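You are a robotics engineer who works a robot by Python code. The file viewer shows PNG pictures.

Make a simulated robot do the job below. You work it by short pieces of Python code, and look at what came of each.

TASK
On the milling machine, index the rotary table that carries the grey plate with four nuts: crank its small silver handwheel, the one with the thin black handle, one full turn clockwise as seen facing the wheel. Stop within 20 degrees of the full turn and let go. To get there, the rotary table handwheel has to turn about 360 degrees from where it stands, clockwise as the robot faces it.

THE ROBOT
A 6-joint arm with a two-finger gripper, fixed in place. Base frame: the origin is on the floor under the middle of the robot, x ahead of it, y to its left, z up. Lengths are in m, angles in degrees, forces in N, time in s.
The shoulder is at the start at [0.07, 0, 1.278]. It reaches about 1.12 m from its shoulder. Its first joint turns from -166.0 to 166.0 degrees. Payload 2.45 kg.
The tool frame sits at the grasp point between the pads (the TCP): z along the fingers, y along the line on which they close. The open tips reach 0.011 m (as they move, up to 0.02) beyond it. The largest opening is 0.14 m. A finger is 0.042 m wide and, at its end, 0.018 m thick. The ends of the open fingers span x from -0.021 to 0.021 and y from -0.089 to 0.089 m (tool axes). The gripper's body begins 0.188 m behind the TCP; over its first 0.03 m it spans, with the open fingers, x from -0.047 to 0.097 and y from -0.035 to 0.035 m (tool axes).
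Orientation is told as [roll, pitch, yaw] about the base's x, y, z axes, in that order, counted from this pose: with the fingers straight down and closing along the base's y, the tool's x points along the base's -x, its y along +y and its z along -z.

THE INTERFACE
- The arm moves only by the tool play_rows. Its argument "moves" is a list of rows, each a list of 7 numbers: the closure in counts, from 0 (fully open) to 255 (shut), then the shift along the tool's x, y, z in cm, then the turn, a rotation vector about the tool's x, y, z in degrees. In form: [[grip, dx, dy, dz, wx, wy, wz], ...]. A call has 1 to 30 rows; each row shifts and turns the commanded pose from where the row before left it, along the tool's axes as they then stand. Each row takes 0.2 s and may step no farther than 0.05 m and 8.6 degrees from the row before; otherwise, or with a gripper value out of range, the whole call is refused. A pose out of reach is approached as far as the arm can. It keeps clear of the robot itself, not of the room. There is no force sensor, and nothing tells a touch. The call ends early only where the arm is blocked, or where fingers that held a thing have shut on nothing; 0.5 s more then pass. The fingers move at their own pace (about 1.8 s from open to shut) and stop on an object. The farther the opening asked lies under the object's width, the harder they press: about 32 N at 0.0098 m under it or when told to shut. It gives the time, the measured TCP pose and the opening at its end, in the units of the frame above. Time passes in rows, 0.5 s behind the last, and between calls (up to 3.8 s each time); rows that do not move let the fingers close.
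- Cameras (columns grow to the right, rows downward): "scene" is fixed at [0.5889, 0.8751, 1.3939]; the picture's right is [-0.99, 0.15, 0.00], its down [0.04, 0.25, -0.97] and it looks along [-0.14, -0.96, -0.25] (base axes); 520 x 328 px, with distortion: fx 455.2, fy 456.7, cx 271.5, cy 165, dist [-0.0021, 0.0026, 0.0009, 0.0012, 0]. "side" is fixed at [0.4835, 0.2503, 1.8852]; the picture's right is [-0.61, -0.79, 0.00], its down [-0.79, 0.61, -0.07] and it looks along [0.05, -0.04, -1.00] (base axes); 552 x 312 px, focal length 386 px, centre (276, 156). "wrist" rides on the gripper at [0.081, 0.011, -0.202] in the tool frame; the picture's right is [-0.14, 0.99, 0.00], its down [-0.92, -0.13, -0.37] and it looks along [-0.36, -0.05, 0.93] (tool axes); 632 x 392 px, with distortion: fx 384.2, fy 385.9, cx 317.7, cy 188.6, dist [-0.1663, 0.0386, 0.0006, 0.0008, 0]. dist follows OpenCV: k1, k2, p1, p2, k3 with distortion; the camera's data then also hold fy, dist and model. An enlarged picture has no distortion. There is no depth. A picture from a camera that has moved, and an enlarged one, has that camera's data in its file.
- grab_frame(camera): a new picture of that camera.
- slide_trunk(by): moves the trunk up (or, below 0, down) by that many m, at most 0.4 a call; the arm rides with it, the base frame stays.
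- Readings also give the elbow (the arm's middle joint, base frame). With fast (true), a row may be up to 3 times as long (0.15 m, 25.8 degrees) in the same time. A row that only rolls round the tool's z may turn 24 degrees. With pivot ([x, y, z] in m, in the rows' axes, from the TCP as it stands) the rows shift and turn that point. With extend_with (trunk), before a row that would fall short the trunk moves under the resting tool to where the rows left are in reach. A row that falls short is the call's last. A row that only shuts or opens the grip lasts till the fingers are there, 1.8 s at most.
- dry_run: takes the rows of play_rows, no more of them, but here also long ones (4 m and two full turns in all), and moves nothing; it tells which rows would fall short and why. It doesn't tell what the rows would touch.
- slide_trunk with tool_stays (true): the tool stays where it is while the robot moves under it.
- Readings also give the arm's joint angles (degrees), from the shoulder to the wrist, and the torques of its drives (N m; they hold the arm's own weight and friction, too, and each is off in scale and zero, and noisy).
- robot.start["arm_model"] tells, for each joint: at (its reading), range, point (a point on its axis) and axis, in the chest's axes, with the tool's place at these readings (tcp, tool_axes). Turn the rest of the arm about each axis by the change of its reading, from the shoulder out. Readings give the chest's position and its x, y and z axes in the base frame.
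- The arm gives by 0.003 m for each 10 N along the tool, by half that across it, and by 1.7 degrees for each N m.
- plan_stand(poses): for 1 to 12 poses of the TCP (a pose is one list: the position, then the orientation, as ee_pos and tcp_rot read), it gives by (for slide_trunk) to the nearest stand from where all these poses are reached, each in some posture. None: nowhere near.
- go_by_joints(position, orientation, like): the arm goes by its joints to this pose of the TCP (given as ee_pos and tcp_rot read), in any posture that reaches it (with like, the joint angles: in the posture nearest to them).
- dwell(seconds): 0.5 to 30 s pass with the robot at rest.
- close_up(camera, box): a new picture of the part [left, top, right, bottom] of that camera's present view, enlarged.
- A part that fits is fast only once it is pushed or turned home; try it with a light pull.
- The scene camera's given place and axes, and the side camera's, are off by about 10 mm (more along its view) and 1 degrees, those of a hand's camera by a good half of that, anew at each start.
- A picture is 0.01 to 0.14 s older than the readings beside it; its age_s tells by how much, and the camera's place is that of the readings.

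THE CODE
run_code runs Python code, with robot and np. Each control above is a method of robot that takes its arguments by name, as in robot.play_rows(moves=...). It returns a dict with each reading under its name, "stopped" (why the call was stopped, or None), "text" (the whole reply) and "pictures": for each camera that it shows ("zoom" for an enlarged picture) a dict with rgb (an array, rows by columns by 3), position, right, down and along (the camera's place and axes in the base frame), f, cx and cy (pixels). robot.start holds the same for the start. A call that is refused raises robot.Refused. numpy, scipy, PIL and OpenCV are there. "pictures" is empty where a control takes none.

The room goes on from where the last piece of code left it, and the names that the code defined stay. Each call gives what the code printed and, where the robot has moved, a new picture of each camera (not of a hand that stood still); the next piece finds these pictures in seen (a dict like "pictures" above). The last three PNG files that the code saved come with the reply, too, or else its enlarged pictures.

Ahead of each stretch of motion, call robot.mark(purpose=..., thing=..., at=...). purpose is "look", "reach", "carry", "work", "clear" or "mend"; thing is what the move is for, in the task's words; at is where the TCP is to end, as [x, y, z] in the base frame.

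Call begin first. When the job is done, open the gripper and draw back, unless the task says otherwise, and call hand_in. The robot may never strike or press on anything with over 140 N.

Request:
begin()

```text
The code runs in /workdir/runs/start0.
time: 0.0
ee_pos: [0.3875, 0.3714, 1.3105]
tcp_rot: [0.1, 0.1, 0.0]
gripper_width: 0.14
joint angles: [-49.4, 9.1, 0.0, 94.7, 0.0, 76.3, 49.4]
joint torques: [1.55, -15.1, 0.05, -10.34, -0.07, 0.12, -0.23]
elbow: [0.1352, 0.0796, 1.6831]
trunk travel left (down, up): [-0.088, 0.142]
chest position: [0.0392, 0.0007, 1.2779]
chest axes: [[1.0, -0.0002, 0.0], [0.0002, 1.0, 0.0], [0.0, 0.0, 1.0]]
at 0 s; pictures: scene, wrist, side
```

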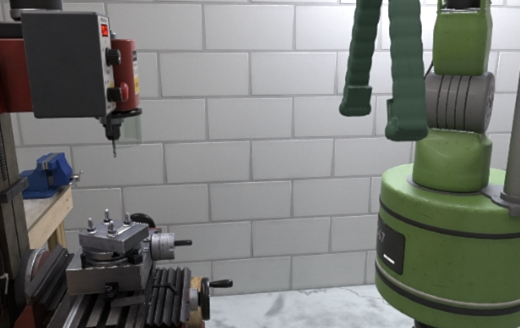

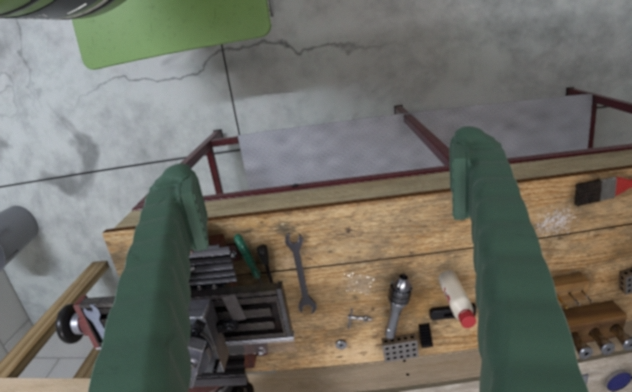

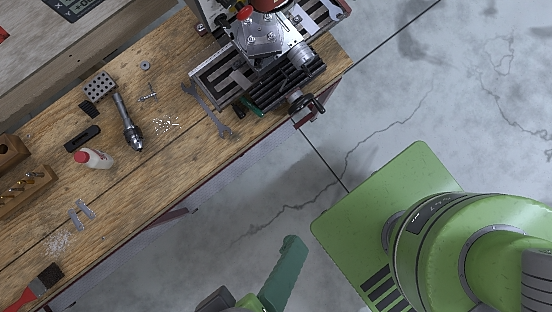

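```python
print({k:v for k,v in robot.start.items() if k not in('pictures','text')})
from PIL import Image
def save(p,n):
    Image.fromarray(np.asarray(p['rgb']).astype('uint8')).save(n)
z1=robot.close_up(camera='scene',box=[120,205,210,275])['pictures']['zoom']
z2=robot.close_up(camera='side',box=[265,25,345,95])['pictures']['zoom']
z3=robot.close_up(camera='scene',box=[20,170,260,328])['pictures']['zoom']
for z in (z1,z2,z3): print({k:(v if k!='rgb' else np.shape(v)) for k,v in z.items()})
save(z1,'z1.png');save(z2,'z2.png');save(z3,'z3.png')
```

```text
{'stopped': None, 'time': 0.0, 'ee_pos': [0.3875, 0.3714, 1.3105], 'tcp_rot': [0.1, 0.1, 0.0], 'gripper_width': 0.14, 'joint angles': [-49.4, 9.1, 0.0, 94.7, 0.0, 76.3, 49.4], 'joint torques': [1.55, -15.1, 0.05, -10.34, -0.07, 0.12, -0.23], 'elbow': [0.1352, 0.0796, 1.6831], 'trunk travel left (down, up)': [-0.088, 0.142], 'chest position': [0.0392, 0.0007, 1.2779], 'chest axes': [[1.0, -0.0002, 0.0], [0.0002, 1.0, 0.0], [0.0, 0.0, 1.0]], 'arm_model': {'at': [-49.4, 9.08, 0.0, 94.66, 0.0, 76.27, 49.41], 'range': [[-164.0, 164.0], [-84.0, 118.0], [0.0, 0.0], [2.0, 147.0], [-164.0, 164.0], [-115.0, 115.0], [-172.0, 172.0]], 'point': [[0.03, 0.0, -0.175], [0.03, 0.0, 0.0], [0.0428, 0.015, 0.1232], [0.0985, 0.0799, 0.4045], [0.1824, 0.1777, 0.4142], [0.3474, 0.3703, 0.3522], [0.3474, 0.3703, 0.2822]], 'axis': [[0.0, 0.0, -1.0], [-0.7593, 0.6508, 0.0], [0.0, 0.0, 0.0], [-0.7593, 0.6508, 0.0], [0.6322, 0.7375, -0.2375], [-0.7593, 0.6508, 0.0], [0.0, -0.0001, -1.0]], 'slides': [False, False, False, False, False, False, False], 'tcp': [0.3474, 0.3703, 0.0322], 'tool_axes': [[-1.0, 0.0001, 0.0], [0.0001, 1.0, -0.0001], [0.0, -0.0001, -1.0]]}}
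{'position': array([0.5889, 0.8751, 1.3939]), 'right': array([-0.9889,  0.1488,  0.    ]), 'down': array([ 0.0374,  0.2489, -0.9678]), 'along': array([-0.144 , -0.957 , -0.2517]), 'f': 2136.2, 'cx': 760.2, 'cy': -187.2, 'age_s': 0.073, 'rgb': (327, 520, 3)}
{'position': array([0.4835, 0.2503, 1.8852]), 'right': array([-0.611 , -0.7917,  0.    ]), 'down': array([-0.7899,  0.6096, -0.0664]), 'along': array([ 0.0525, -0.0405, -0.9978]), 'f': 1720.6, 'cx': 146.7, 'cy': 583.9, 'age_s': 0.057, 'rgb': (312, 552, 3)}
{'position': array([0.5889, 0.8751, 1.3939]), 'right': array([-0.9889,  0.1488,  0.    ]), 'down': array([ 0.0374,  0.2489, -0.9678]), 'along': array([-0.144 , -0.957 , -0.2517]), 'f': 946.1, 'cx': 533.9, 'cy': -10.3, 'age_s': 0.073, 'rgb': (327, 520, 3)}
at 0 s; pictures: z1.png, z2.png, z3.png
```

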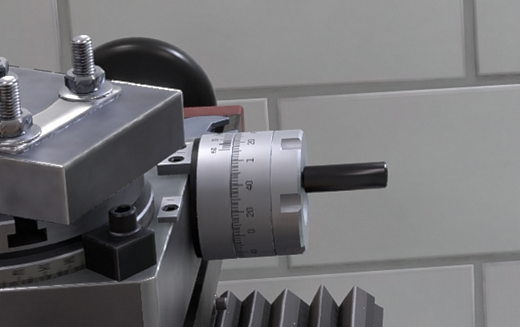

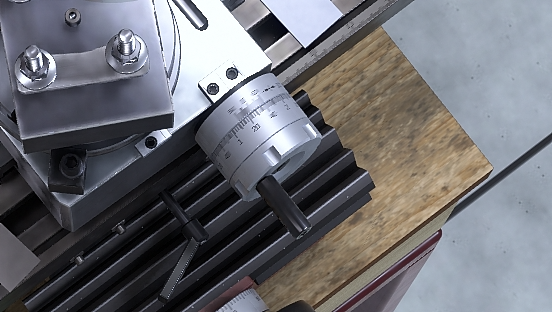

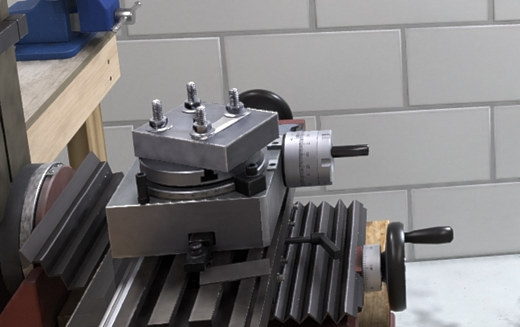

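```python
import cv2
def up(p,n,s=2):
    im=np.asarray(p['rgb']).astype('uint8')
    Image.fromarray(cv2.resize(im,None,fx=s,fy=s,interpolation=cv2.INTER_CUBIC)).save(n)
a=robot.close_up(camera='scene',box=[138,222,208,268])['pictures']['zoom']
b=robot.close_up(camera='side',box=[275,38,335,82])['pictures']['zoom']
c=robot.close_up(camera='side',box=[170,0,380,140])['pictures']['zoom']
for z in (a,b,c): print({k:(v if k!='rgb' else np.shape(v)) for k,v in z.items()})
up(a,'a.png');up(b,'b.png');up(c,'c.png')
```

```text
{'position': array([0.5889, 0.8751, 1.3939]), 'right': array([-0.9889,  0.1488,  0.    ]), 'down': array([ 0.0374,  0.2489, -0.9678]), 'along': array([-0.144 , -0.957 , -0.2517]), 'f': 3255.5, 'cx': 964.9, 'cy': -406.6, 'age_s': 0.073, 'rgb': (327, 520, 3)}
{'position': array([0.4835, 0.2503, 1.8852]), 'right': array([-0.611 , -0.7917,  0.    ]), 'down': array([-0.7899,  0.6096, -0.0664]), 'along': array([ 0.0525, -0.0405, -0.9978]), 'f': 2737.3, 'cx': 70.4, 'cy': 836.7, 'age_s': 0.057, 'rgb': (312, 552, 3)}
{'position': array([0.4835, 0.2503, 1.8852]), 'right': array([-0.611 , -0.7917,  0.    ]), 'down': array([-0.7899,  0.6096, -0.0664]), 'along': array([ 0.0525, -0.0405, -0.9978]), 'f': 860.3, 'cx': 278.2, 'cy': 347.7, 'age_s': 0.057, 'rgb': (312, 552, 3)}
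at 0 s; pictures: a.png, b.png, c.png
```

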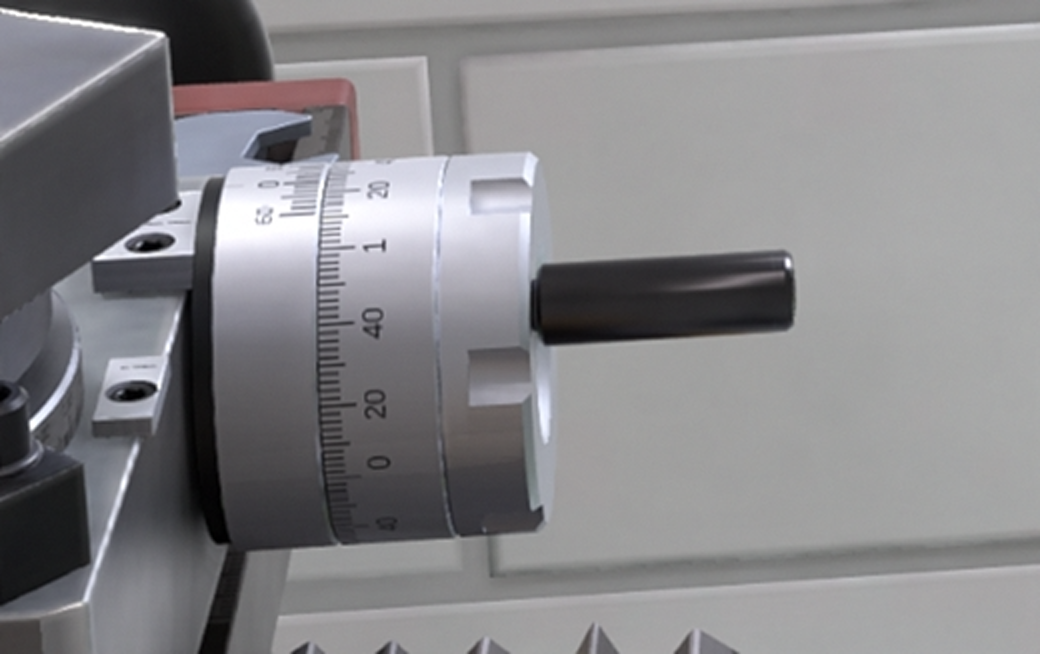

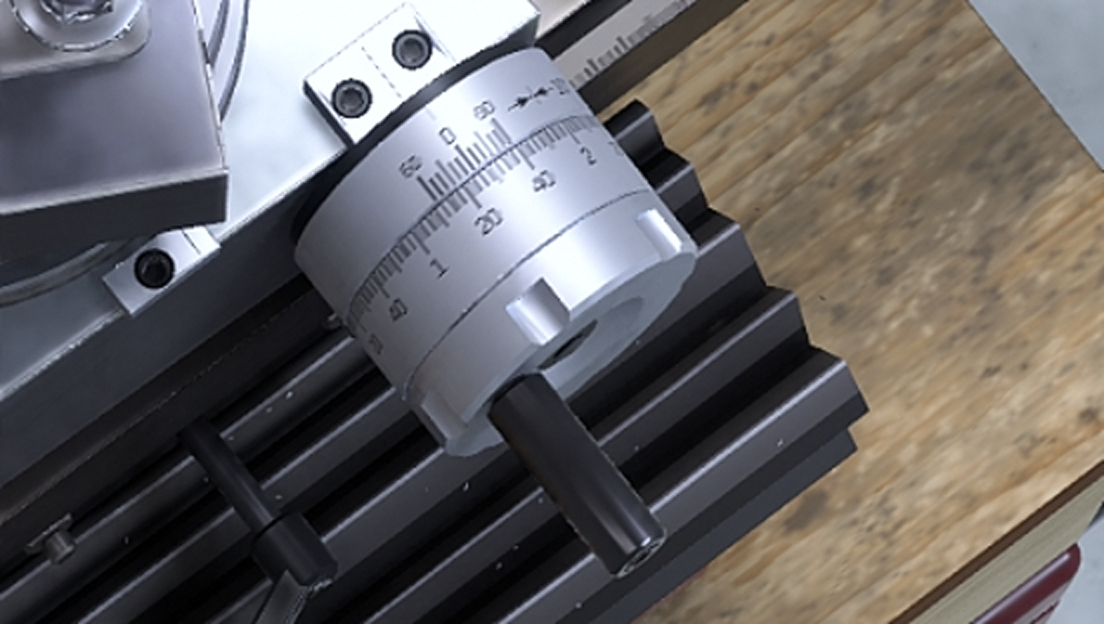

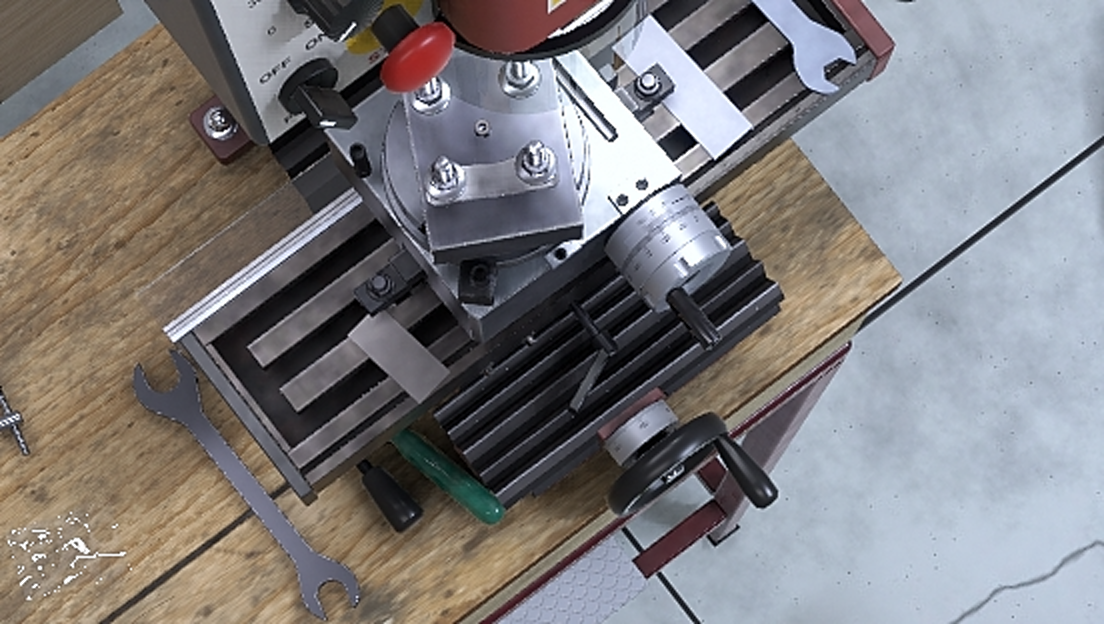

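```python
def ray(p,u,v,s=2):
    u=(u+0.5)/s-0.5; v=(v+0.5)/s-0.5
    d=p['along']+p['right']*(u-p['cx'])/p['f']+p['down']*(v-p['cy'])/p['f']
    return np.array(p['position']),d/np.linalg.norm(d)
def tri(rs):
    A=np.zeros((3,3));B=np.zeros(3)
    for o,d in rs:
        M=np.eye(3)-np.outer(d,d);A+=M;B+=M@o
    X=np.linalg.solve(A,B)
    return X,[np.linalg.norm(np.cross(X-o,d)) for o,d in rs]
def proj(p,X,s=2):
    r=np.asarray(X)-p['position'];z=r@p['along']
    return np.stack([(p['cx']+p['f']*(r@p['right'])/z+0.5)*s-0.5,(p['cy']+p['f']*(r@p['down'])/z+0.5)*s-0.5],-1)
np.set_printoptions(precision=4,suppress=True)
pts={'tip':((791,290),(640,556)),'root':((538,305),(518,397)),'screw1':((150,242),(351,98)),'screw_low':((132,391),(154,267)),'face':((541,343),(572,350)),'platecorner':((165,35),(226,174))}
P={}
for k,(pa,pb) in pts.items():
    P[k],e=tri([ray(a,*pa),ray(b,*pb)]);print(k,P[k],e)
print(P['tip']-P['root'])
for p in(a,b): print((P['face']-p['position'])@p['along']/p['f']/2)
# lower handwheel handle
print(tri([ray(z3,451,234,1),ray(c,768,498)]))
print(tri([ray(z3,397,221,1),ray(c,672,470)]))
# table edges direction
def onz(p,u,v,z,s=2):
    o,d=ray(p,u,v,s);return o+d*(z-o[2])/d[2]
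for q1,q2 in (((167,332),(355,190)),((303,482),(873,62)),((480,319),(681,176)),((505,500),(782,297))):
    d=onz(c,*q2,1.0)-onz(c,*q1,1.0);print(np.degrees(np.arctan2(d[1],d[0])))
```

```text
tip [0.6208 0.0435 1.0267] [np.float64(0.0006372921981854759), np.float64(0.0006372921981854613)]
root [0.6538 0.0429 1.0264] [np.float64(8.29712844244714e-05), np.float64(8.297128442462536e-05)]
screw1 [0.7054 0.0367 1.0363] [np.float64(0.0005309862954613409), np.float64(0.0005309862954615366)]
screw_low [0.7035 0.0775 1.0333] [np.float64(0.0006620982392283429), np.float64(0.0006620982392282879)]
face [0.6559 0.0285 1.0145] [np.float64(0.0009642156806411675), np.float64(0.0009642156806410706)]
platecorner [0.6969 0.0693 1.0786] [np.float64(0.0002678686680162819), np.float64(0.00026786866801641697)]
[-0.033   0.0006  0.0003]
0.0001376254578402251
0.00016198399793037382
(array([0.5472, 0.0518, 0.9382]), [np.float64(0.0016838356444435212), np.float64(0.0016838356444433054)])
(array([0.5928, 0.0905, 0.9759]), [np.float64(0.0032153540638333164), np.float64(0.0032153540638333753)])
-89.82244177518312
-90.78766579024759
-91.71474683236156
-91.11634370149979
at 0 s; pictures: none, as the robot has not moved
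```

```python
g1=robot.close_up(camera='scene',box=[300,0,480,160])['pictures']['zoom']
g2=robot.close_up(camera='side',box=[180,220,340,312])['pictures']['zoom']
g3=robot.close_up(camera='wrist',box=[0,0,632,392])['pictures']['zoom']
up(g1,'a.png');up(g2,'b.png');up(g3,'c.png')
from scipy.spatial.transform import Rotation as Rot
R0=np.diag([-1.,1,-1])
def Rm(rpy): return Rot.from_euler('xyz',rpy,degrees=True).as_matrix()@R0
print(Rm([0,-60,0]))
for pit in(-45,-55,-60,-70,-80):
    ps=[[0.625,0.0285+0.02*np.cos(t),1.0145+0.02*np.sin(t),0,pit,0] for t in np.radians([0,90,180,270])]+[[0.57,0.043,1.05,0,pit,0]]
    print(pit,robot.plan_stand(poses=ps)['text'])
```

```text
[[-0.5    0.     0.866]
 [ 0.     1.     0.   ]
 [-0.866  0.    -0.5  ]]
-45 by: None
-55 by: None
-60 by: None
-70 by: None
-80 by: None
at 0 s; pictures: scene, wrist, side, a.png, b.png, c.png
```

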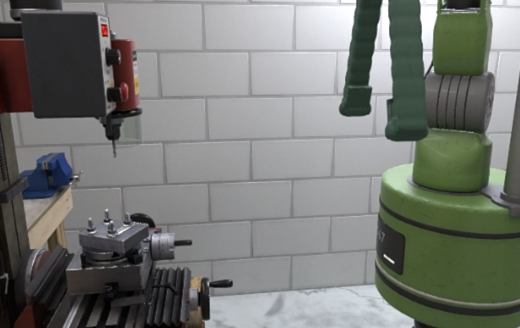

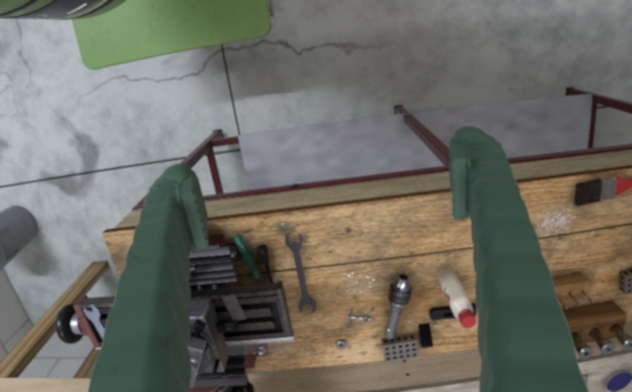

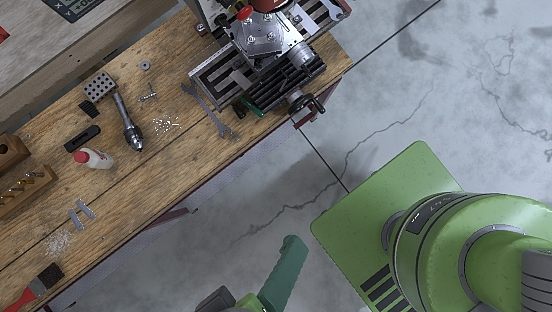

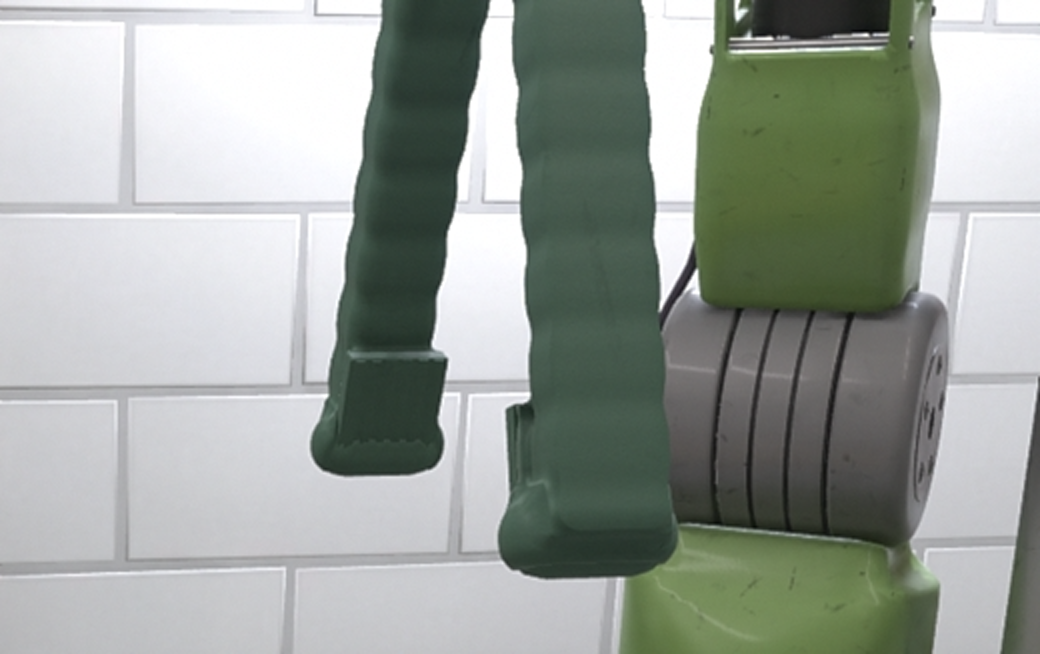

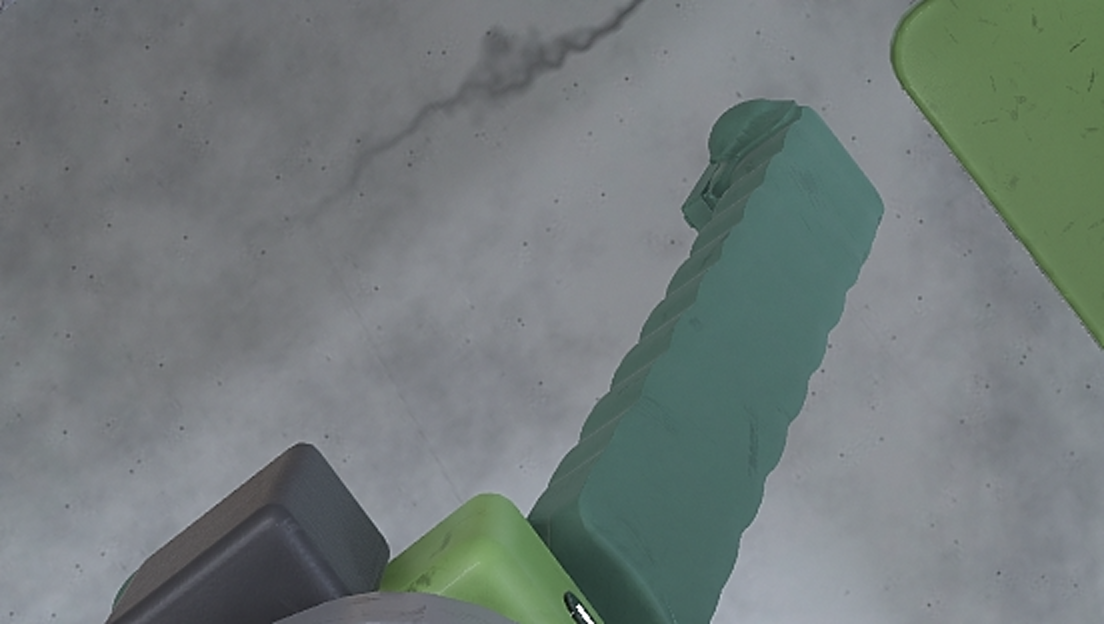

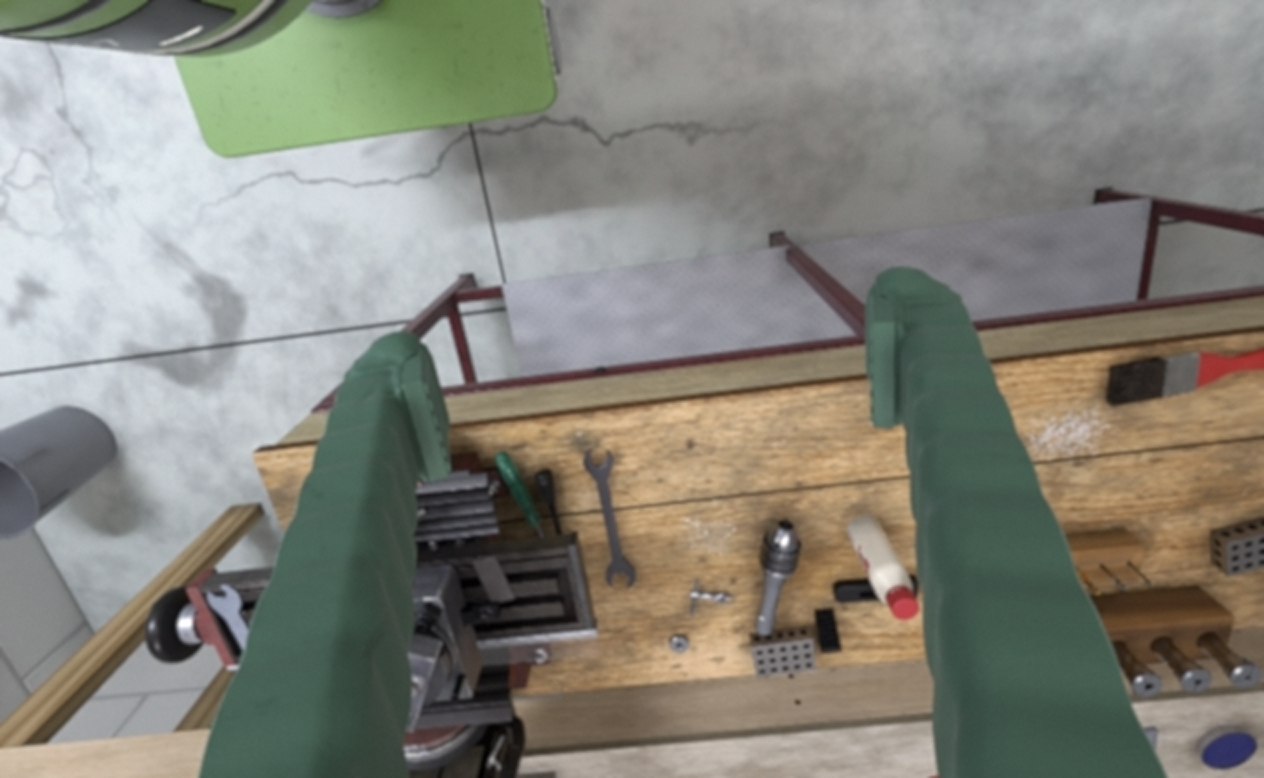

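```python
for yaw,sg in((0,-1),(180,1)):
  for pit in(0,15,30,45,60,75,90):
    r=[]
    for pos in([0.63,0.0285,0.995],[0.63,0.0285,1.035],[0.59,0.043,1.05]):
        r.append(robot.plan_stand(poses=[pos+[0,sg*pit,yaw]])['text'])
    print(yaw,pit,r)
```

```text
0 0 ['by: 0.0', 'by: 0.0', 'by: 0.0']
0 15 ['by: 0.0', 'by: 0.0', 'by: 0.0']
0 30 ['by: 0.0', 'by: 0.0', 'by: 0.0']
0 45 ['by: 0.0', 'by: 0.0', 'by: 0.1']
0 60 ['by: 0.0', 'by: 0.1', 'by: None']
0 75 ['by: 0.0', 'by: 0.1', 'by: 0.1']
0 90 ['by: None', 'by: None', 'by: None']
180 0 ['by: None', 'by: None', 'by: None']
180 15 ['by: 0.0', 'by: 0.0', 'by: 0.0']
180 30 ['by: 0.0', 'by: 0.0', 'by: 0.0']
180 45 ['by: None', 'by: None', 'by: None']
180 60 ['by: None', 'by: None', 'by: None']
180 75 ['by: None', 'by: None', 'by: 0.1']
180 90 ['by: None', 'by: None', 'by: None']
at 0 s; pictures: scene, wrist, side
```

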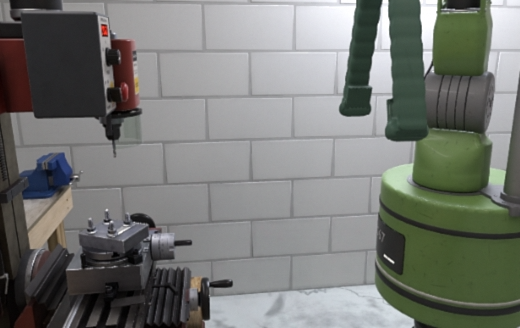

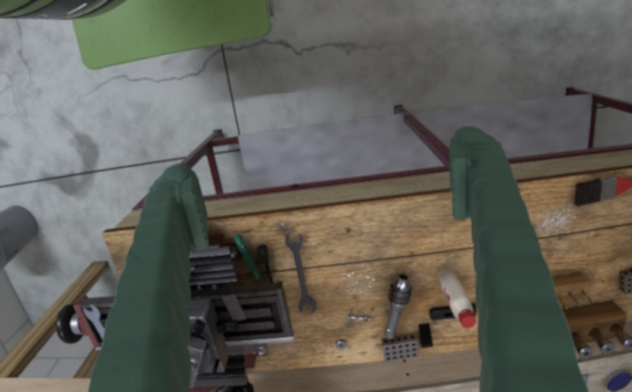

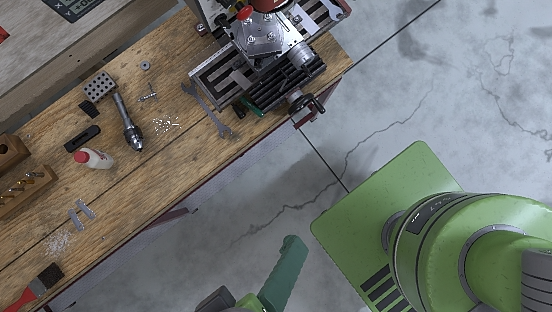

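```python
am=robot.start['arm_model']
def fk(q,chest=np.array([0.0392,0.0007,1.2779])):
    R=np.eye(3);t=np.zeros(3)
    for i in range(7):
        ax=np.array(am['axis'][i]);
        if np.linalg.norm(ax)<.5: continue
        ax=ax/np.linalg.norm(ax);p=np.array(am['point'][i])
        Ri=Rot.from_rotvec(ax*np.radians(q[i]-am['at'][i])).as_matrix()
        t=t+R@(p-Ri@p);R=R@Ri
    return chest+R@np.array(am['tcp'])+t,R@np.array(am['tool_axes']).T
from scipy.optimize import least_squares
def ik(pos,R,dz,q0):
    ch=np.array([0.0392,0.0007,1.2779+dz])
    def f(q):
        p,Rr=fk(q,ch);return np.r_[(p-pos)*100,Rot.from_matrix(Rr@R.T).as_rotvec()*20,q[2]]
    s=least_squares(f,q0);return s.x,s.cost
for dz in(0,0.1,0.13):
  for pit in(50,60,70):
    for pos in([0.625,0.0285,0.995],[0.625,0.0285,1.035],[0.58,0.043,1.035]):
        q,cst=ik(np.array(pos),Rm([0,-pit,-1]),dz,[0,60,0,130,0,-60,0]);print(dz,pit,pos,q.round(1),round(cst,4))
print('bellows far peak',tri([ray(z3,358,201,1),ray(c,779,288)]))
print('bellows near peak',tri([ray(z3,352,274,1),ray(c,497,488)]))
print('lever hub',tri([ray(z3,322,238,1),ray(c,611,351)]))
g4=robot.close_up(camera='scene',box=[20,0,200,170])['pictures']['zoom'];up(g4,'a.png')
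```

```text
0 50 [0.625, 0.0285, 0.995] [ -5.9  37.1   0.  144.5   6.7 -51.6   0.2] 0.0
0 50 [0.625, 0.0285, 1.035] [ -5.9  29.6  -0.  145.6   7.4 -45.2  -0.8] 0.0
0 50 [0.58, 0.043, 1.035] [ -9.9  28.4  -0.  152.1  10.9 -50.5   0.1] 0.0
0 60 [0.625, 0.0285, 0.995] [ -6.7  46.    0.  146.9   7.  -72.7   1.8] 0.0
0 60 [0.625, 0.0285, 1.035] [ -6.7  38.    0.  149.    7.2 -67.    1. ] 0.0
0 60 [0.58, 0.043, 1.035] [-11.4  38.7  -0.  155.1  11.2 -73.6   3.1] 0.0
0 70 [0.625, 0.0285, 0.995] [ -7.4  56.5  -0.  146.3   7.9 -92.6   3.2] 0.0
0 70 [0.625, 0.0285, 1.035] [ -7.4  48.8  -0.  149.4   7.9 -88.1   2.6] 0.0
0 70 [0.58, 0.043, 1.035] [-12.7  51.4  -0.  155.   13.  -95.7   6.1] 0.0
0.1 50 [0.625, 0.0285, 0.995] [ -5.9  55.1   0.  138.6   5.9 -63.6   1.8] 0.0
0.1 50 [0.625, 0.0285, 1.035] [ -5.9  48.1  -0.  141.4   6.1 -59.5   1.3] 0.0
0.1 50 [0.58, 0.043, 1.035] [ -9.9  49.1   0.  147.5   9.1 -66.3   3.4] 0.0
0.1 60 [0.625, 0.0285, 0.995] [ -6.7  63.9   0.  138.7   6.7 -82.4   3. ] 0.0
0.1 60 [0.625, 0.0285, 1.035] [ -6.7  57.1   0.  142.4   6.8 -79.3   2.6] 0.0
0.1 60 [0.58, 0.043, 1.035] [-11.4  59.5  -0.  147.8  10.7 -86.7   5.7] 0.0
0.1 70 [0.625, 0.0285, 0.995] [ -7.4  73.3   0.  136.    8.  -99.    4.1] 0.0
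0.1 70 [0.625, 0.0285, 1.035] [ -7.4  67.   -0.  140.4   7.9 -97.2   3.9] 0.0
0.1 70 [0.58, 0.043, 1.035] [ -12.7   70.3   -0.   145.1   13.3 -104.5    8.2] 0.0
0.13 50 [0.625, 0.0285, 0.995] [ -5.9  60.1   0.  136.1   5.8 -66.    2.1] 0.0
0.13 50 [0.625, 0.0285, 1.035] [ -5.9  53.4   0.  139.4   5.9 -62.6   1.7] 0.0
0.13 50 [0.58, 0.043, 1.035] [ -9.9  54.7  -0.  145.2   8.9 -69.6   4. ] 0.0
0.13 60 [0.625, 0.0285, 0.995] [ -6.7  68.7   0.  135.6   6.7 -84.1   3.2] 0.0
0.13 60 [0.625, 0.0285, 1.035] [ -6.7  62.3  -0.  139.7   6.7 -81.8   2.9] 0.0
0.13 60 [0.58, 0.043, 1.035] [-11.4  64.8   0.  144.8  10.7 -89.1   6.1] 0.0
0.13 70 [0.625, 0.0285, 0.995] [ -7.4  77.8   0.  132.3   8.  -99.8   4.3] 0.0
0.13 70 [0.625, 0.0285, 1.035] [ -7.4  71.8   0.  137.1   8.  -98.6   4.1] 0.0
0.13 70 [0.58, 0.043, 1.035] [ -12.7   75.    -0.   141.6   13.4 -105.7    8.5] 0.0
bellows far peak (array([ 0.6369, -0.0259,  0.9404]), [np.float64(0.0013161829598839548), np.float64(0.0013161829598840595)])
bellows near peak (array([0.6361, 0.1708, 0.975 ]), [np.float64(0.0029342160106706674), np.float64(0.0029342160106705724)])
lever hub (array([0.6645, 0.0731, 0.9555]), [np.float64(5.948231427706745e-05), np.float64(5.948231427718344e-05)])
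at 0 s; pictures: a.png
```

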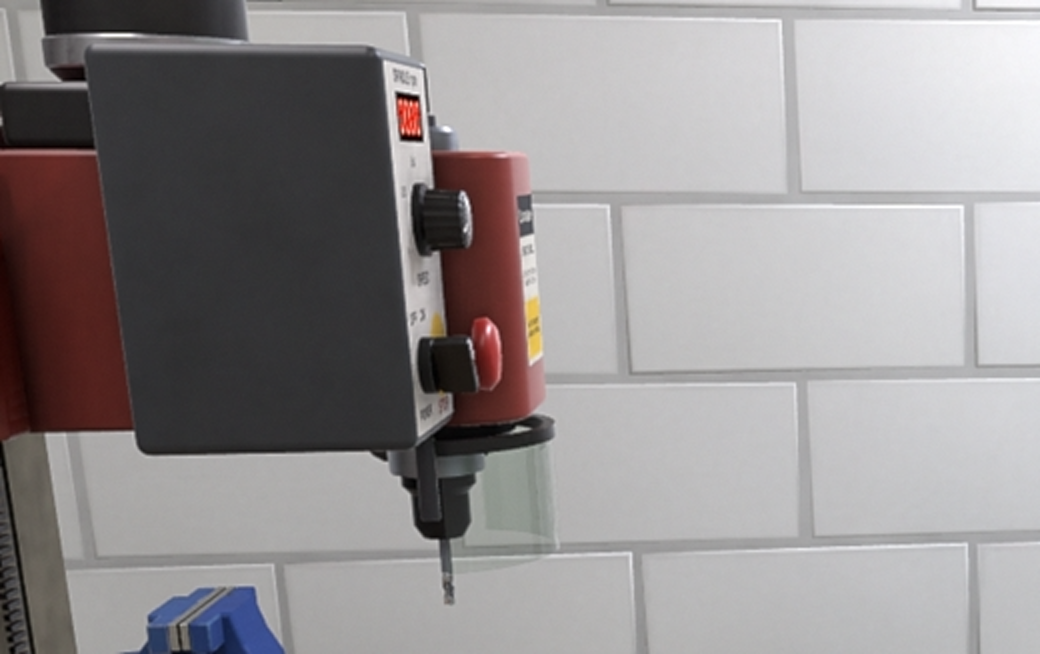

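```python
pre=np.array([0.578,0.043,1.042]);Rg=Rm([0,-65,-1])
robot.mark(purpose='reach',thing='thin black handle of the rotary table handwheel',at=pre.tolist())
r=robot.slide_trunk(by=0.13,tool_stays=True);print(r['text'])
def rows_from(p0,R0_,poses,grips):
    rows=[];p=np.array(p0);R=R0_
    for (pn,Rn),g in zip(poses,grips):
        d=R.T@(pn-p)*100;w=np.degrees(Rot.from_matrix(R.T@Rn).as_rotvec())
        rows.append([int(round(g))]+[float(x) for x in d]+[float(x) for x in w]);p=pn;R=Rn
    return rows
p0=np.array(r['ee_pos']);Rs=Rm(r['tcp_rot']);q=np.array(r['joint angles'])
dz=r['chest position'][2]-1.2779
N=22;poses=[]
for i in range(1,N+1):
    u=i/N;s=u*u*(3-2*u)
    p=p0+(pre-p0)*s
    az=np.arctan2(p[1],p[0]-0.069)
    k=np.clip((s-0.7)/0.3,0,1);az=az*(1-k)+np.radians(-1)*k
    Rt=Rot.from_rotvec(np.radians(-65*s)*np.array([-np.sin(az),np.cos(az),0])).as_matrix()@Rm([0,0,-s])
    poses.append((p,Rt));q,cst=ik(p,Rt,dz,q);print(p,q.round(0))
grips=[165*min(1,(i+1)/14) for i in range(N)]
rows=rows_from(p0,Rs,poses,grips)
print(np.abs(np.array(rows)).max(0))
print(robot.dry_run(moves=rows)['text'])
```

```text
time: 2.6
ee_pos: [0.3884, 0.3715, 1.3092]
tcp_rot: [0.1, 0.1, 0.0]
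gripper_width: 0.14
joint angles: [-49.4, 14.3, 0.0, 107.9, 0.0, 57.8, 49.4]
joint torques: [1.52, -17.14, 0.08, -9.9, -0.2, 0.15, -0.18]
elbow: [0.1634, 0.1078, 1.8036]
trunk travel left (down, up): [-0.218, 0.012]
chest position: [0.0407, -0.0007, 1.4072]
chest axes: [[1.0, 0.0, -0.0001], [0.0, 1.0, -0.0001], [0.0001, 0.0001, 1.0]]
[0.3895 0.3695 1.3076] [-49.  14.  -0. 108.   0.  57.  49.]
[0.3928 0.3638 1.303 ] [-48.  14.   0. 110.   0.  55.  48.]
[0.398  0.3548 1.2956] [-47.  12.  -0. 113.   0.  51.  47.]
[0.4049 0.3429 1.2859] [-46.  11.  -0. 117.   0.  47.  46.]
[0.4133 0.3283 1.2741] [-44.  10.  -0. 121.   0.  41.  44.]
[0.423  0.3115 1.2604] [-41.   9.  -0. 126.   0.  34.  41.]
[0.4338 0.2929 1.2453] [-39.   8.   0. 131.   0.  26.  39.]
[0.4454 0.2728 1.2289] [-36.   8.  -0. 136.   0.  17.  36.]
[0.4576 0.2516 1.2116] [-33.   8.   0. 140.   0.   7.  33.]
[0.4703 0.2296 1.1938] [-30.  11.   0. 145.  -1.  -4.  31.]
[0.4832 0.2072 1.1756] [-26.  14.  -0. 149.  -0. -15.  27.]
[0.4961 0.1849 1.1574] [-23.  19.   0. 152.  -0. -28.  24.]
[0.5088 0.1629 1.1396] [-20.  26.  -0. 154.  -0. -41.  21.]
[0.521  0.1417 1.1223] [-17.  33.  -0. 155.  -0. -54.  18.]
[0.5326 0.1216 1.1059] [-18.  41.   0. 155.   5. -65.  14.]
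[0.5434 0.103  1.0908] [-18.  48.   0. 154.   9. -75.  12.]
[0.5531 0.0862 1.0771] [-17.  55.  -0. 152.  11. -82.  11.]
[0.5615 0.0716 1.0653] [-16.  60.   0. 150.  12. -88.  10.]
[0.5684 0.0597 1.0556] [-15.  64.   0. 148.  13. -92.   9.]
[0.5736 0.0507 1.0482] [-13.  67.  -0. 146.  13. -95.   8.]
[0.5769 0.045  1.0436] [-13.  68.   0. 145.  12. -97.   8.]
[0.578 0.043 1.042] [-12.  69.   0. 145.  12. -98.   7.]
[165.       0.8549   2.6776   1.6147   3.1437   4.9738   1.8393]
would fall short: row 11, 12, 13, 14, 15, 16, 17, 18, 19, 20, 21 (row 11: joint 3 at its end (1 is at the shoulder); short by 0.018 m and 3.0 degrees; another posture of the arm reaches the last pose; with extend_with the robot looks for a place from which the rows are in reach)
at 3 s; pictures: scene, wrist, side
```

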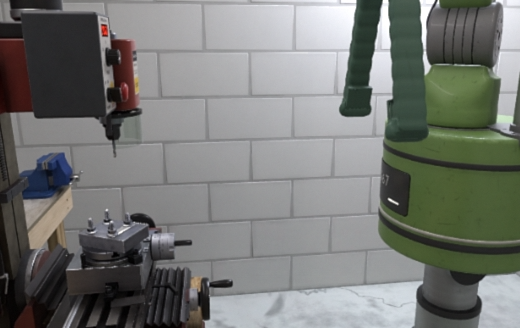

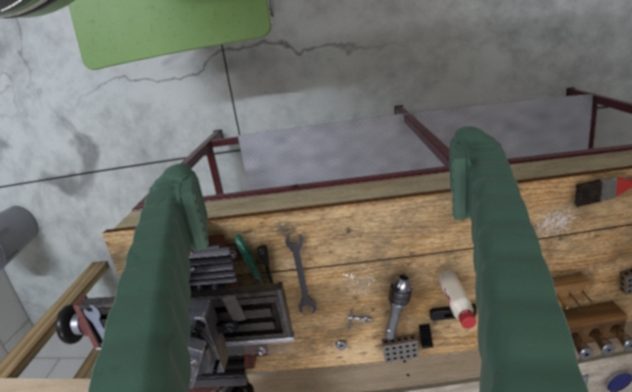

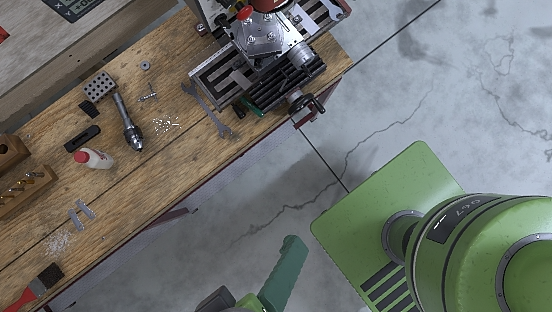

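```python
pre=np.array([0.582,0.043,1.04])
qs,_=ik(p0,Rs,dz,np.array(r['joint angles']));qe,_=ik(pre,Rg,dz,[-12,69,0,145,12,-98,7]);print(qs,qe)
ch=np.array([0.0392,0.0007,1.2779+dz])
N=22;poses=[]
for i in range(1,N+1):
    u=i/N;s=u*u*(3-2*u)
    q=qs+(qe-qs)*s
    q[3]=qs[3]+(qe[3]-qs[3])*(1-(1-s)**3)
    q[4]=qe[4]*np.clip((s-0.45)/0.55,0,1)**1.5
    p,Rt=fk(q,ch);poses.append((p,Rt));print(p,q.round(0))
rows=rows_from(p0,Rs,poses,grips)
print(np.abs(np.array(rows)).max(0))
print(robot.dry_run(moves=rows)['text'])
```

```text
[-49.1834  14.4989   0.     107.7076   0.1711  57.7889  49.0965] [-11.9958  68.9236  -0.     143.9615  11.8497 -97.1503   7.0722]
[0.3898 0.369  1.3025] [-49.  15.   0. 108.   0.  57.  49.]
[0.3919 0.3631 1.2837] [-48.  16.   0. 110.   0.  54.  48.]
[0.3948 0.3535 1.2553] [-47.  17.   0. 113.   0.  50.  47.]
[0.3979 0.3403 1.2203] [-46.  19.   0. 116.   0.  44.  45.]
[0.4009 0.3243 1.1818] [-44.  22.   0. 120.   0.  37.  44.]
[0.4041 0.3065 1.1427] [-42.  24.   0. 124.   0.  30.  41.]
[0.4082 0.288  1.1055] [-40.  28.   0. 128.   0.  21.  39.]
[0.4139 0.2701 1.0719] [-38.  31.   0. 132.   0.  11.  36.]
[0.4223 0.2535 1.0432] [-36.  34.   0. 135.   0.   1.  34.]
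[0.4339 0.2386 1.0202] [-33.  38.   0. 137.   0.  -9.  31.]
[0.4491 0.2246 1.0031] [-31.  42.   0. 139.   0. -20.  28.]
[0.4679 0.2095 0.9919] [-28.  45.   0. 141.   1. -30.  25.]
[0.4891 0.1924 0.9863] [-26.  49.   0. 142.   2. -41.  22.]
[0.5108 0.1727 0.9858] [-23.  53.   0. 143.   4. -51.  20.]
[0.5312 0.151  0.9896] [-21.  56.   0. 143.   5. -60.  17.]
[0.5485 0.1282 0.9966] [-19.  59.   0. 144.   6. -69.  15.]
[0.5619 0.1057 1.0057] [-17.  62.   0. 144.   8. -77.  13.]
[0.5713 0.0851 1.0156] [-15.  64.   0. 144.   9. -84.  11.]
[0.5771 0.0676 1.0251] [-14.  66.   0. 144.  10. -89.   9.]
[0.5802 0.0543 1.0329] [-13.  68.   0. 144.  11. -94.   8.]
[0.5816 0.0459 1.0381] [-12.  69.  -0. 144.  12. -96.   7.]
[0.582 0.043 1.04 ] [-12.  69.  -0. 144.  12. -97.   7.]
[165.       2.012    2.2241   3.8977   1.7574   6.1959   1.0777]
every row is in reach
at 3 s; pictures: scene, wrist, side
```

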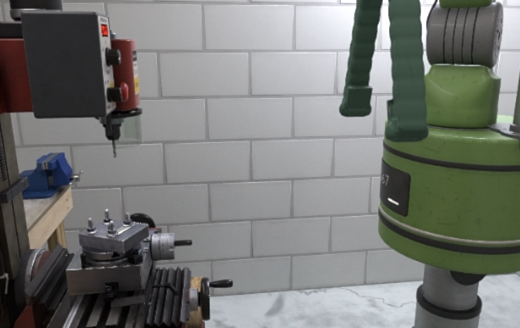

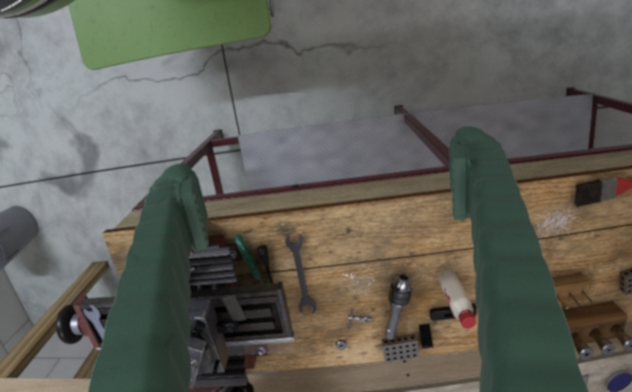

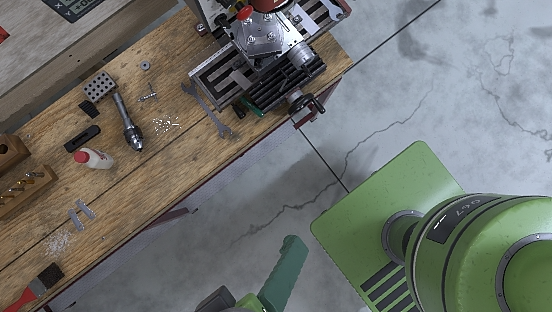

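```python
pc=np.array([0.575,0.30,1.06])
N=22;poses=[];q=qs.copy()
for i in range(1,N+1):
    u=i/N;s=u*u*(3-2*u)
    p=(1-s)**2*p0+2*s*(1-s)*pc+s*s*pre
    az=np.arctan2(p[1],p[0]-0.069)
    k=np.clip((s-0.6)/0.4,0,1);az=az*(1-k)+np.radians(-1)*k
    Rt=Rot.from_rotvec(np.radians(-65*s)*np.array([-np.sin(az),np.cos(az),0])).as_matrix()@Rm([0,0,-s])
    poses.append((p,Rt));q,cst=ik(p,Rt,dz,q);print(p,q.round(0))
rows=rows_from(p0,Rs,poses,grips)
print(np.abs(np.array(rows)).max(0))
print(robot.dry_run(moves=rows)['text'])
```

```text
[0.3906 0.3706 1.3062] [-49.  15.   0. 108.   0.  57.  49.]
[0.397  0.3681 1.2977] [-48.  15.   0. 110.   0.  54.  48.]
[0.4069 0.3638 1.2845] [-47.  15.  -0. 112.   0.  50.  47.]
[0.4196 0.3576 1.2675] [-46.  15.   0. 114.   0.  45.  46.]
[0.4344 0.3495 1.2476] [-44.  16.  -0. 118.   0.  38.  44.]
[0.4505 0.3392 1.2258] [-42.  16.   0. 121.   0.  31.  42.]
[0.4674 0.3267 1.2031] [-39.  18.   0. 125.   0.  22.  39.]
[0.4843 0.3118 1.1801] [-37.  19.  -0. 129.   0.  12.  37.]
[0.5007 0.2946 1.1578] [-34.  22.   0. 133.   1.   2.  34.]
[0.5161 0.2751 1.1367] [-32.  25.   0. 136.  -0.  -9.  32.]
[0.5301 0.2536 1.1173] [-29.  28.   0. 139.  -0. -20.  29.]
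[0.5424 0.2304 1.1001] [-26.  33.   0. 142.  -0. -32.  27.]
[0.5529 0.2059 1.0852] [-24.  38.   0. 144.   3. -43.  22.]
[0.5616 0.1807 1.0727] [-24.  43.  -0. 145.   8. -54.  17.]
[0.5684 0.1554 1.0627] [-23.  49.  -0. 146.  11. -63.  14.]
[0.5735 0.1307 1.0549] [-22.  53.   0. 146.  14. -72.  12.]
[0.5771 0.1074 1.0492] [-21.  58.   0. 145.  15. -79.  11.]
[0.5794 0.0864 1.0452] [-19.  62.  -0. 145.  15. -85.  10.]
[0.5808 0.0686 1.0426] [-16.  65.   0. 145.  14. -90.   9.]
[0.5816 0.0549 1.0411] [-14.  67.  -0. 144.  13. -94.   8.]
[0.5819 0.0461 1.0402] [-13.  68.   0. 144.  12. -96.   7.]
[0.582 0.043 1.04 ] [-12.  69.  -0. 144.  12. -97.   7.]
[165.       1.3837   2.8258   2.3178   2.6478   5.3045   1.5858]
every row is in reach
at 3 s; pictures: scene, wrist, side
```

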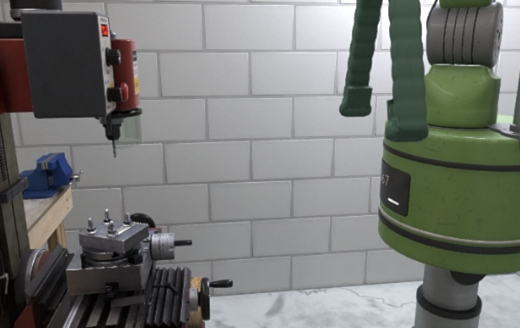

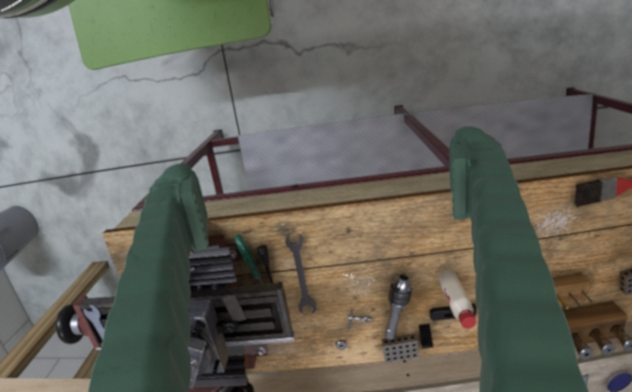

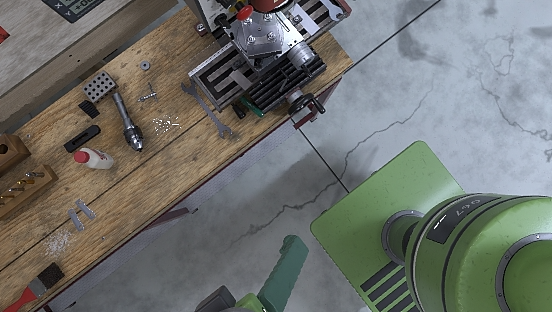

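```python
def arc(s):
    p=(1-s)**2*p0+2*s*(1-s)*pc+s*s*pre
    az=np.arctan2(p[1],p[0]-0.069)
    k=np.clip((s-0.6)/0.4,0,1);az=az*(1-k)+np.radians(-1)*k
    return p,Rot.from_rotvec(np.radians(-65*s)*np.array([-np.sin(az),np.cos(az),0])).as_matrix()@Rm([0,0,-s])
N=19;poses=[arc(0.86*(u*u*(3-2*u))) for u in np.arange(1,N+1)/N]
rows=rows_from(p0,Rs,poses,grips)
d=robot.dry_run(moves=rows)['text'];print(d)
assert 'every row' in d
robot.mark(purpose='reach',thing='thin black handle of the rotary table handwheel',at=poses[-1][0].tolist())
r=robot.play_rows(moves=rows);print(r['text']);print(poses[-1][0],Rot.from_matrix(poses[-1][1]@R0).as_euler('xyz',degrees=True))
cmd=poses[-1];r1=r
```

```text
every row is in reach
time: 7.0
ee_pos: [0.5758, 0.1094, 1.0515]
tcp_rot: [6.8, -55.7, -4.5]
gripper_width: 0.0491
joint angles: [-21.0, 57.2, 0.0, 145.8, 14.6, -78.1, 11.4]
joint torques: [0.9, -19.56, -0.01, 0.6, 0.09, -1.21, -0.17]
elbow: [0.4157, 0.1342, 1.6009]
joints allow a turn about the tool's z of: [160.0, -180.0]
trunk travel left (down, up): [-0.218, 0.012]
chest position: [0.0409, -0.001, 1.4072]
chest axes: [[1.0, 0.0, -0.0002], [0.0, 1.0, 0.0002], [0.0002, -0.0002, 1.0]]
[0.5765 0.1113 1.0501] [  6.6685 -55.6354  -4.3814]
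at 7 s; pictures: scene, wrist, side
```

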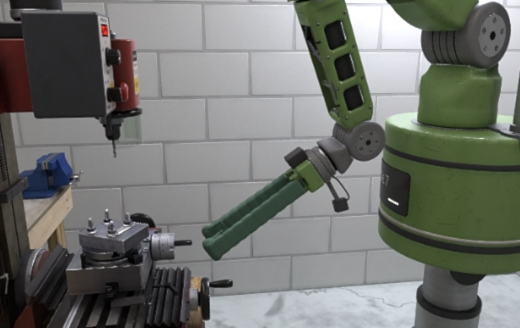

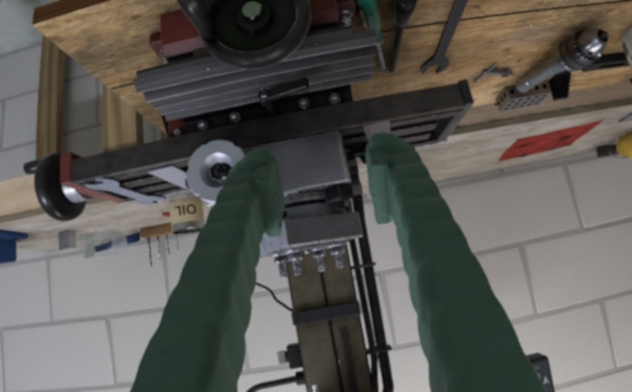

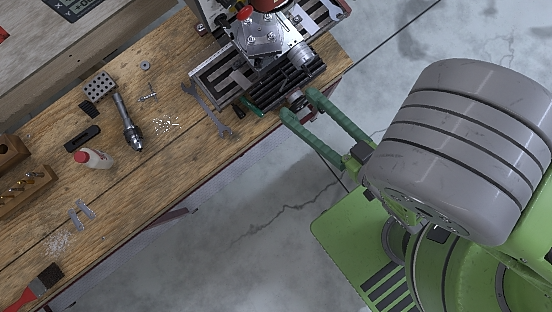

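```python
s1=robot.close_up(camera='scene',box=[145,205,245,270]);rr=s1;s1=s1['pictures']['zoom']
t1=robot.close_up(camera='side',box=[260,75,350,130])['pictures']['zoom']
w1=robot.close_up(camera='wrist',box=[160,125,300,215])['pictures']['zoom']
print(rr['text'])
def overlay(p,n,pos,R,w,s=2):
    im=cv2.resize(np.asarray(p['rgb']).astype('uint8'),None,fx=s,fy=s,interpolation=cv2.INTER_CUBIC)
    for sg in(-1,1):
        for yy,col in((w/2,(255,255,0)),(w/2+0.018,(255,0,0))):
            L=np.array([[-.021,sg*yy,-.02],[-.021,sg*yy,.02],[.021,sg*yy,.02],[.021,sg*yy,-.02]])
            uv=proj(p,pos+L@R.T,s)
            cv2.polylines(im,[np.round(uv).astype(np.int32)],True,col,1,cv2.LINE_AA)
    Image.fromarray(im).save(n)
pos1=np.array(rr.get('ee_pos',r['ee_pos']));R1=Rm(rr.get('tcp_rot',r['tcp_rot']))
overlay(s1,'a.png',pos1,R1,0.0491);overlay(t1,'b.png',pos1,R1,0.0491);overlay(w1,'c.png',pos1,R1,0.0491)
for k in('face','root','tip'):print(k,proj(w1,P[k]))
```

```text
5.05 times; it has an f, cx and cy of its own
face [524.7002 524.4245]
root [685.0142 612.5368]
tip [584.7231 536.9899]
at 7 s; pictures: a.png, b.png, c.png
```

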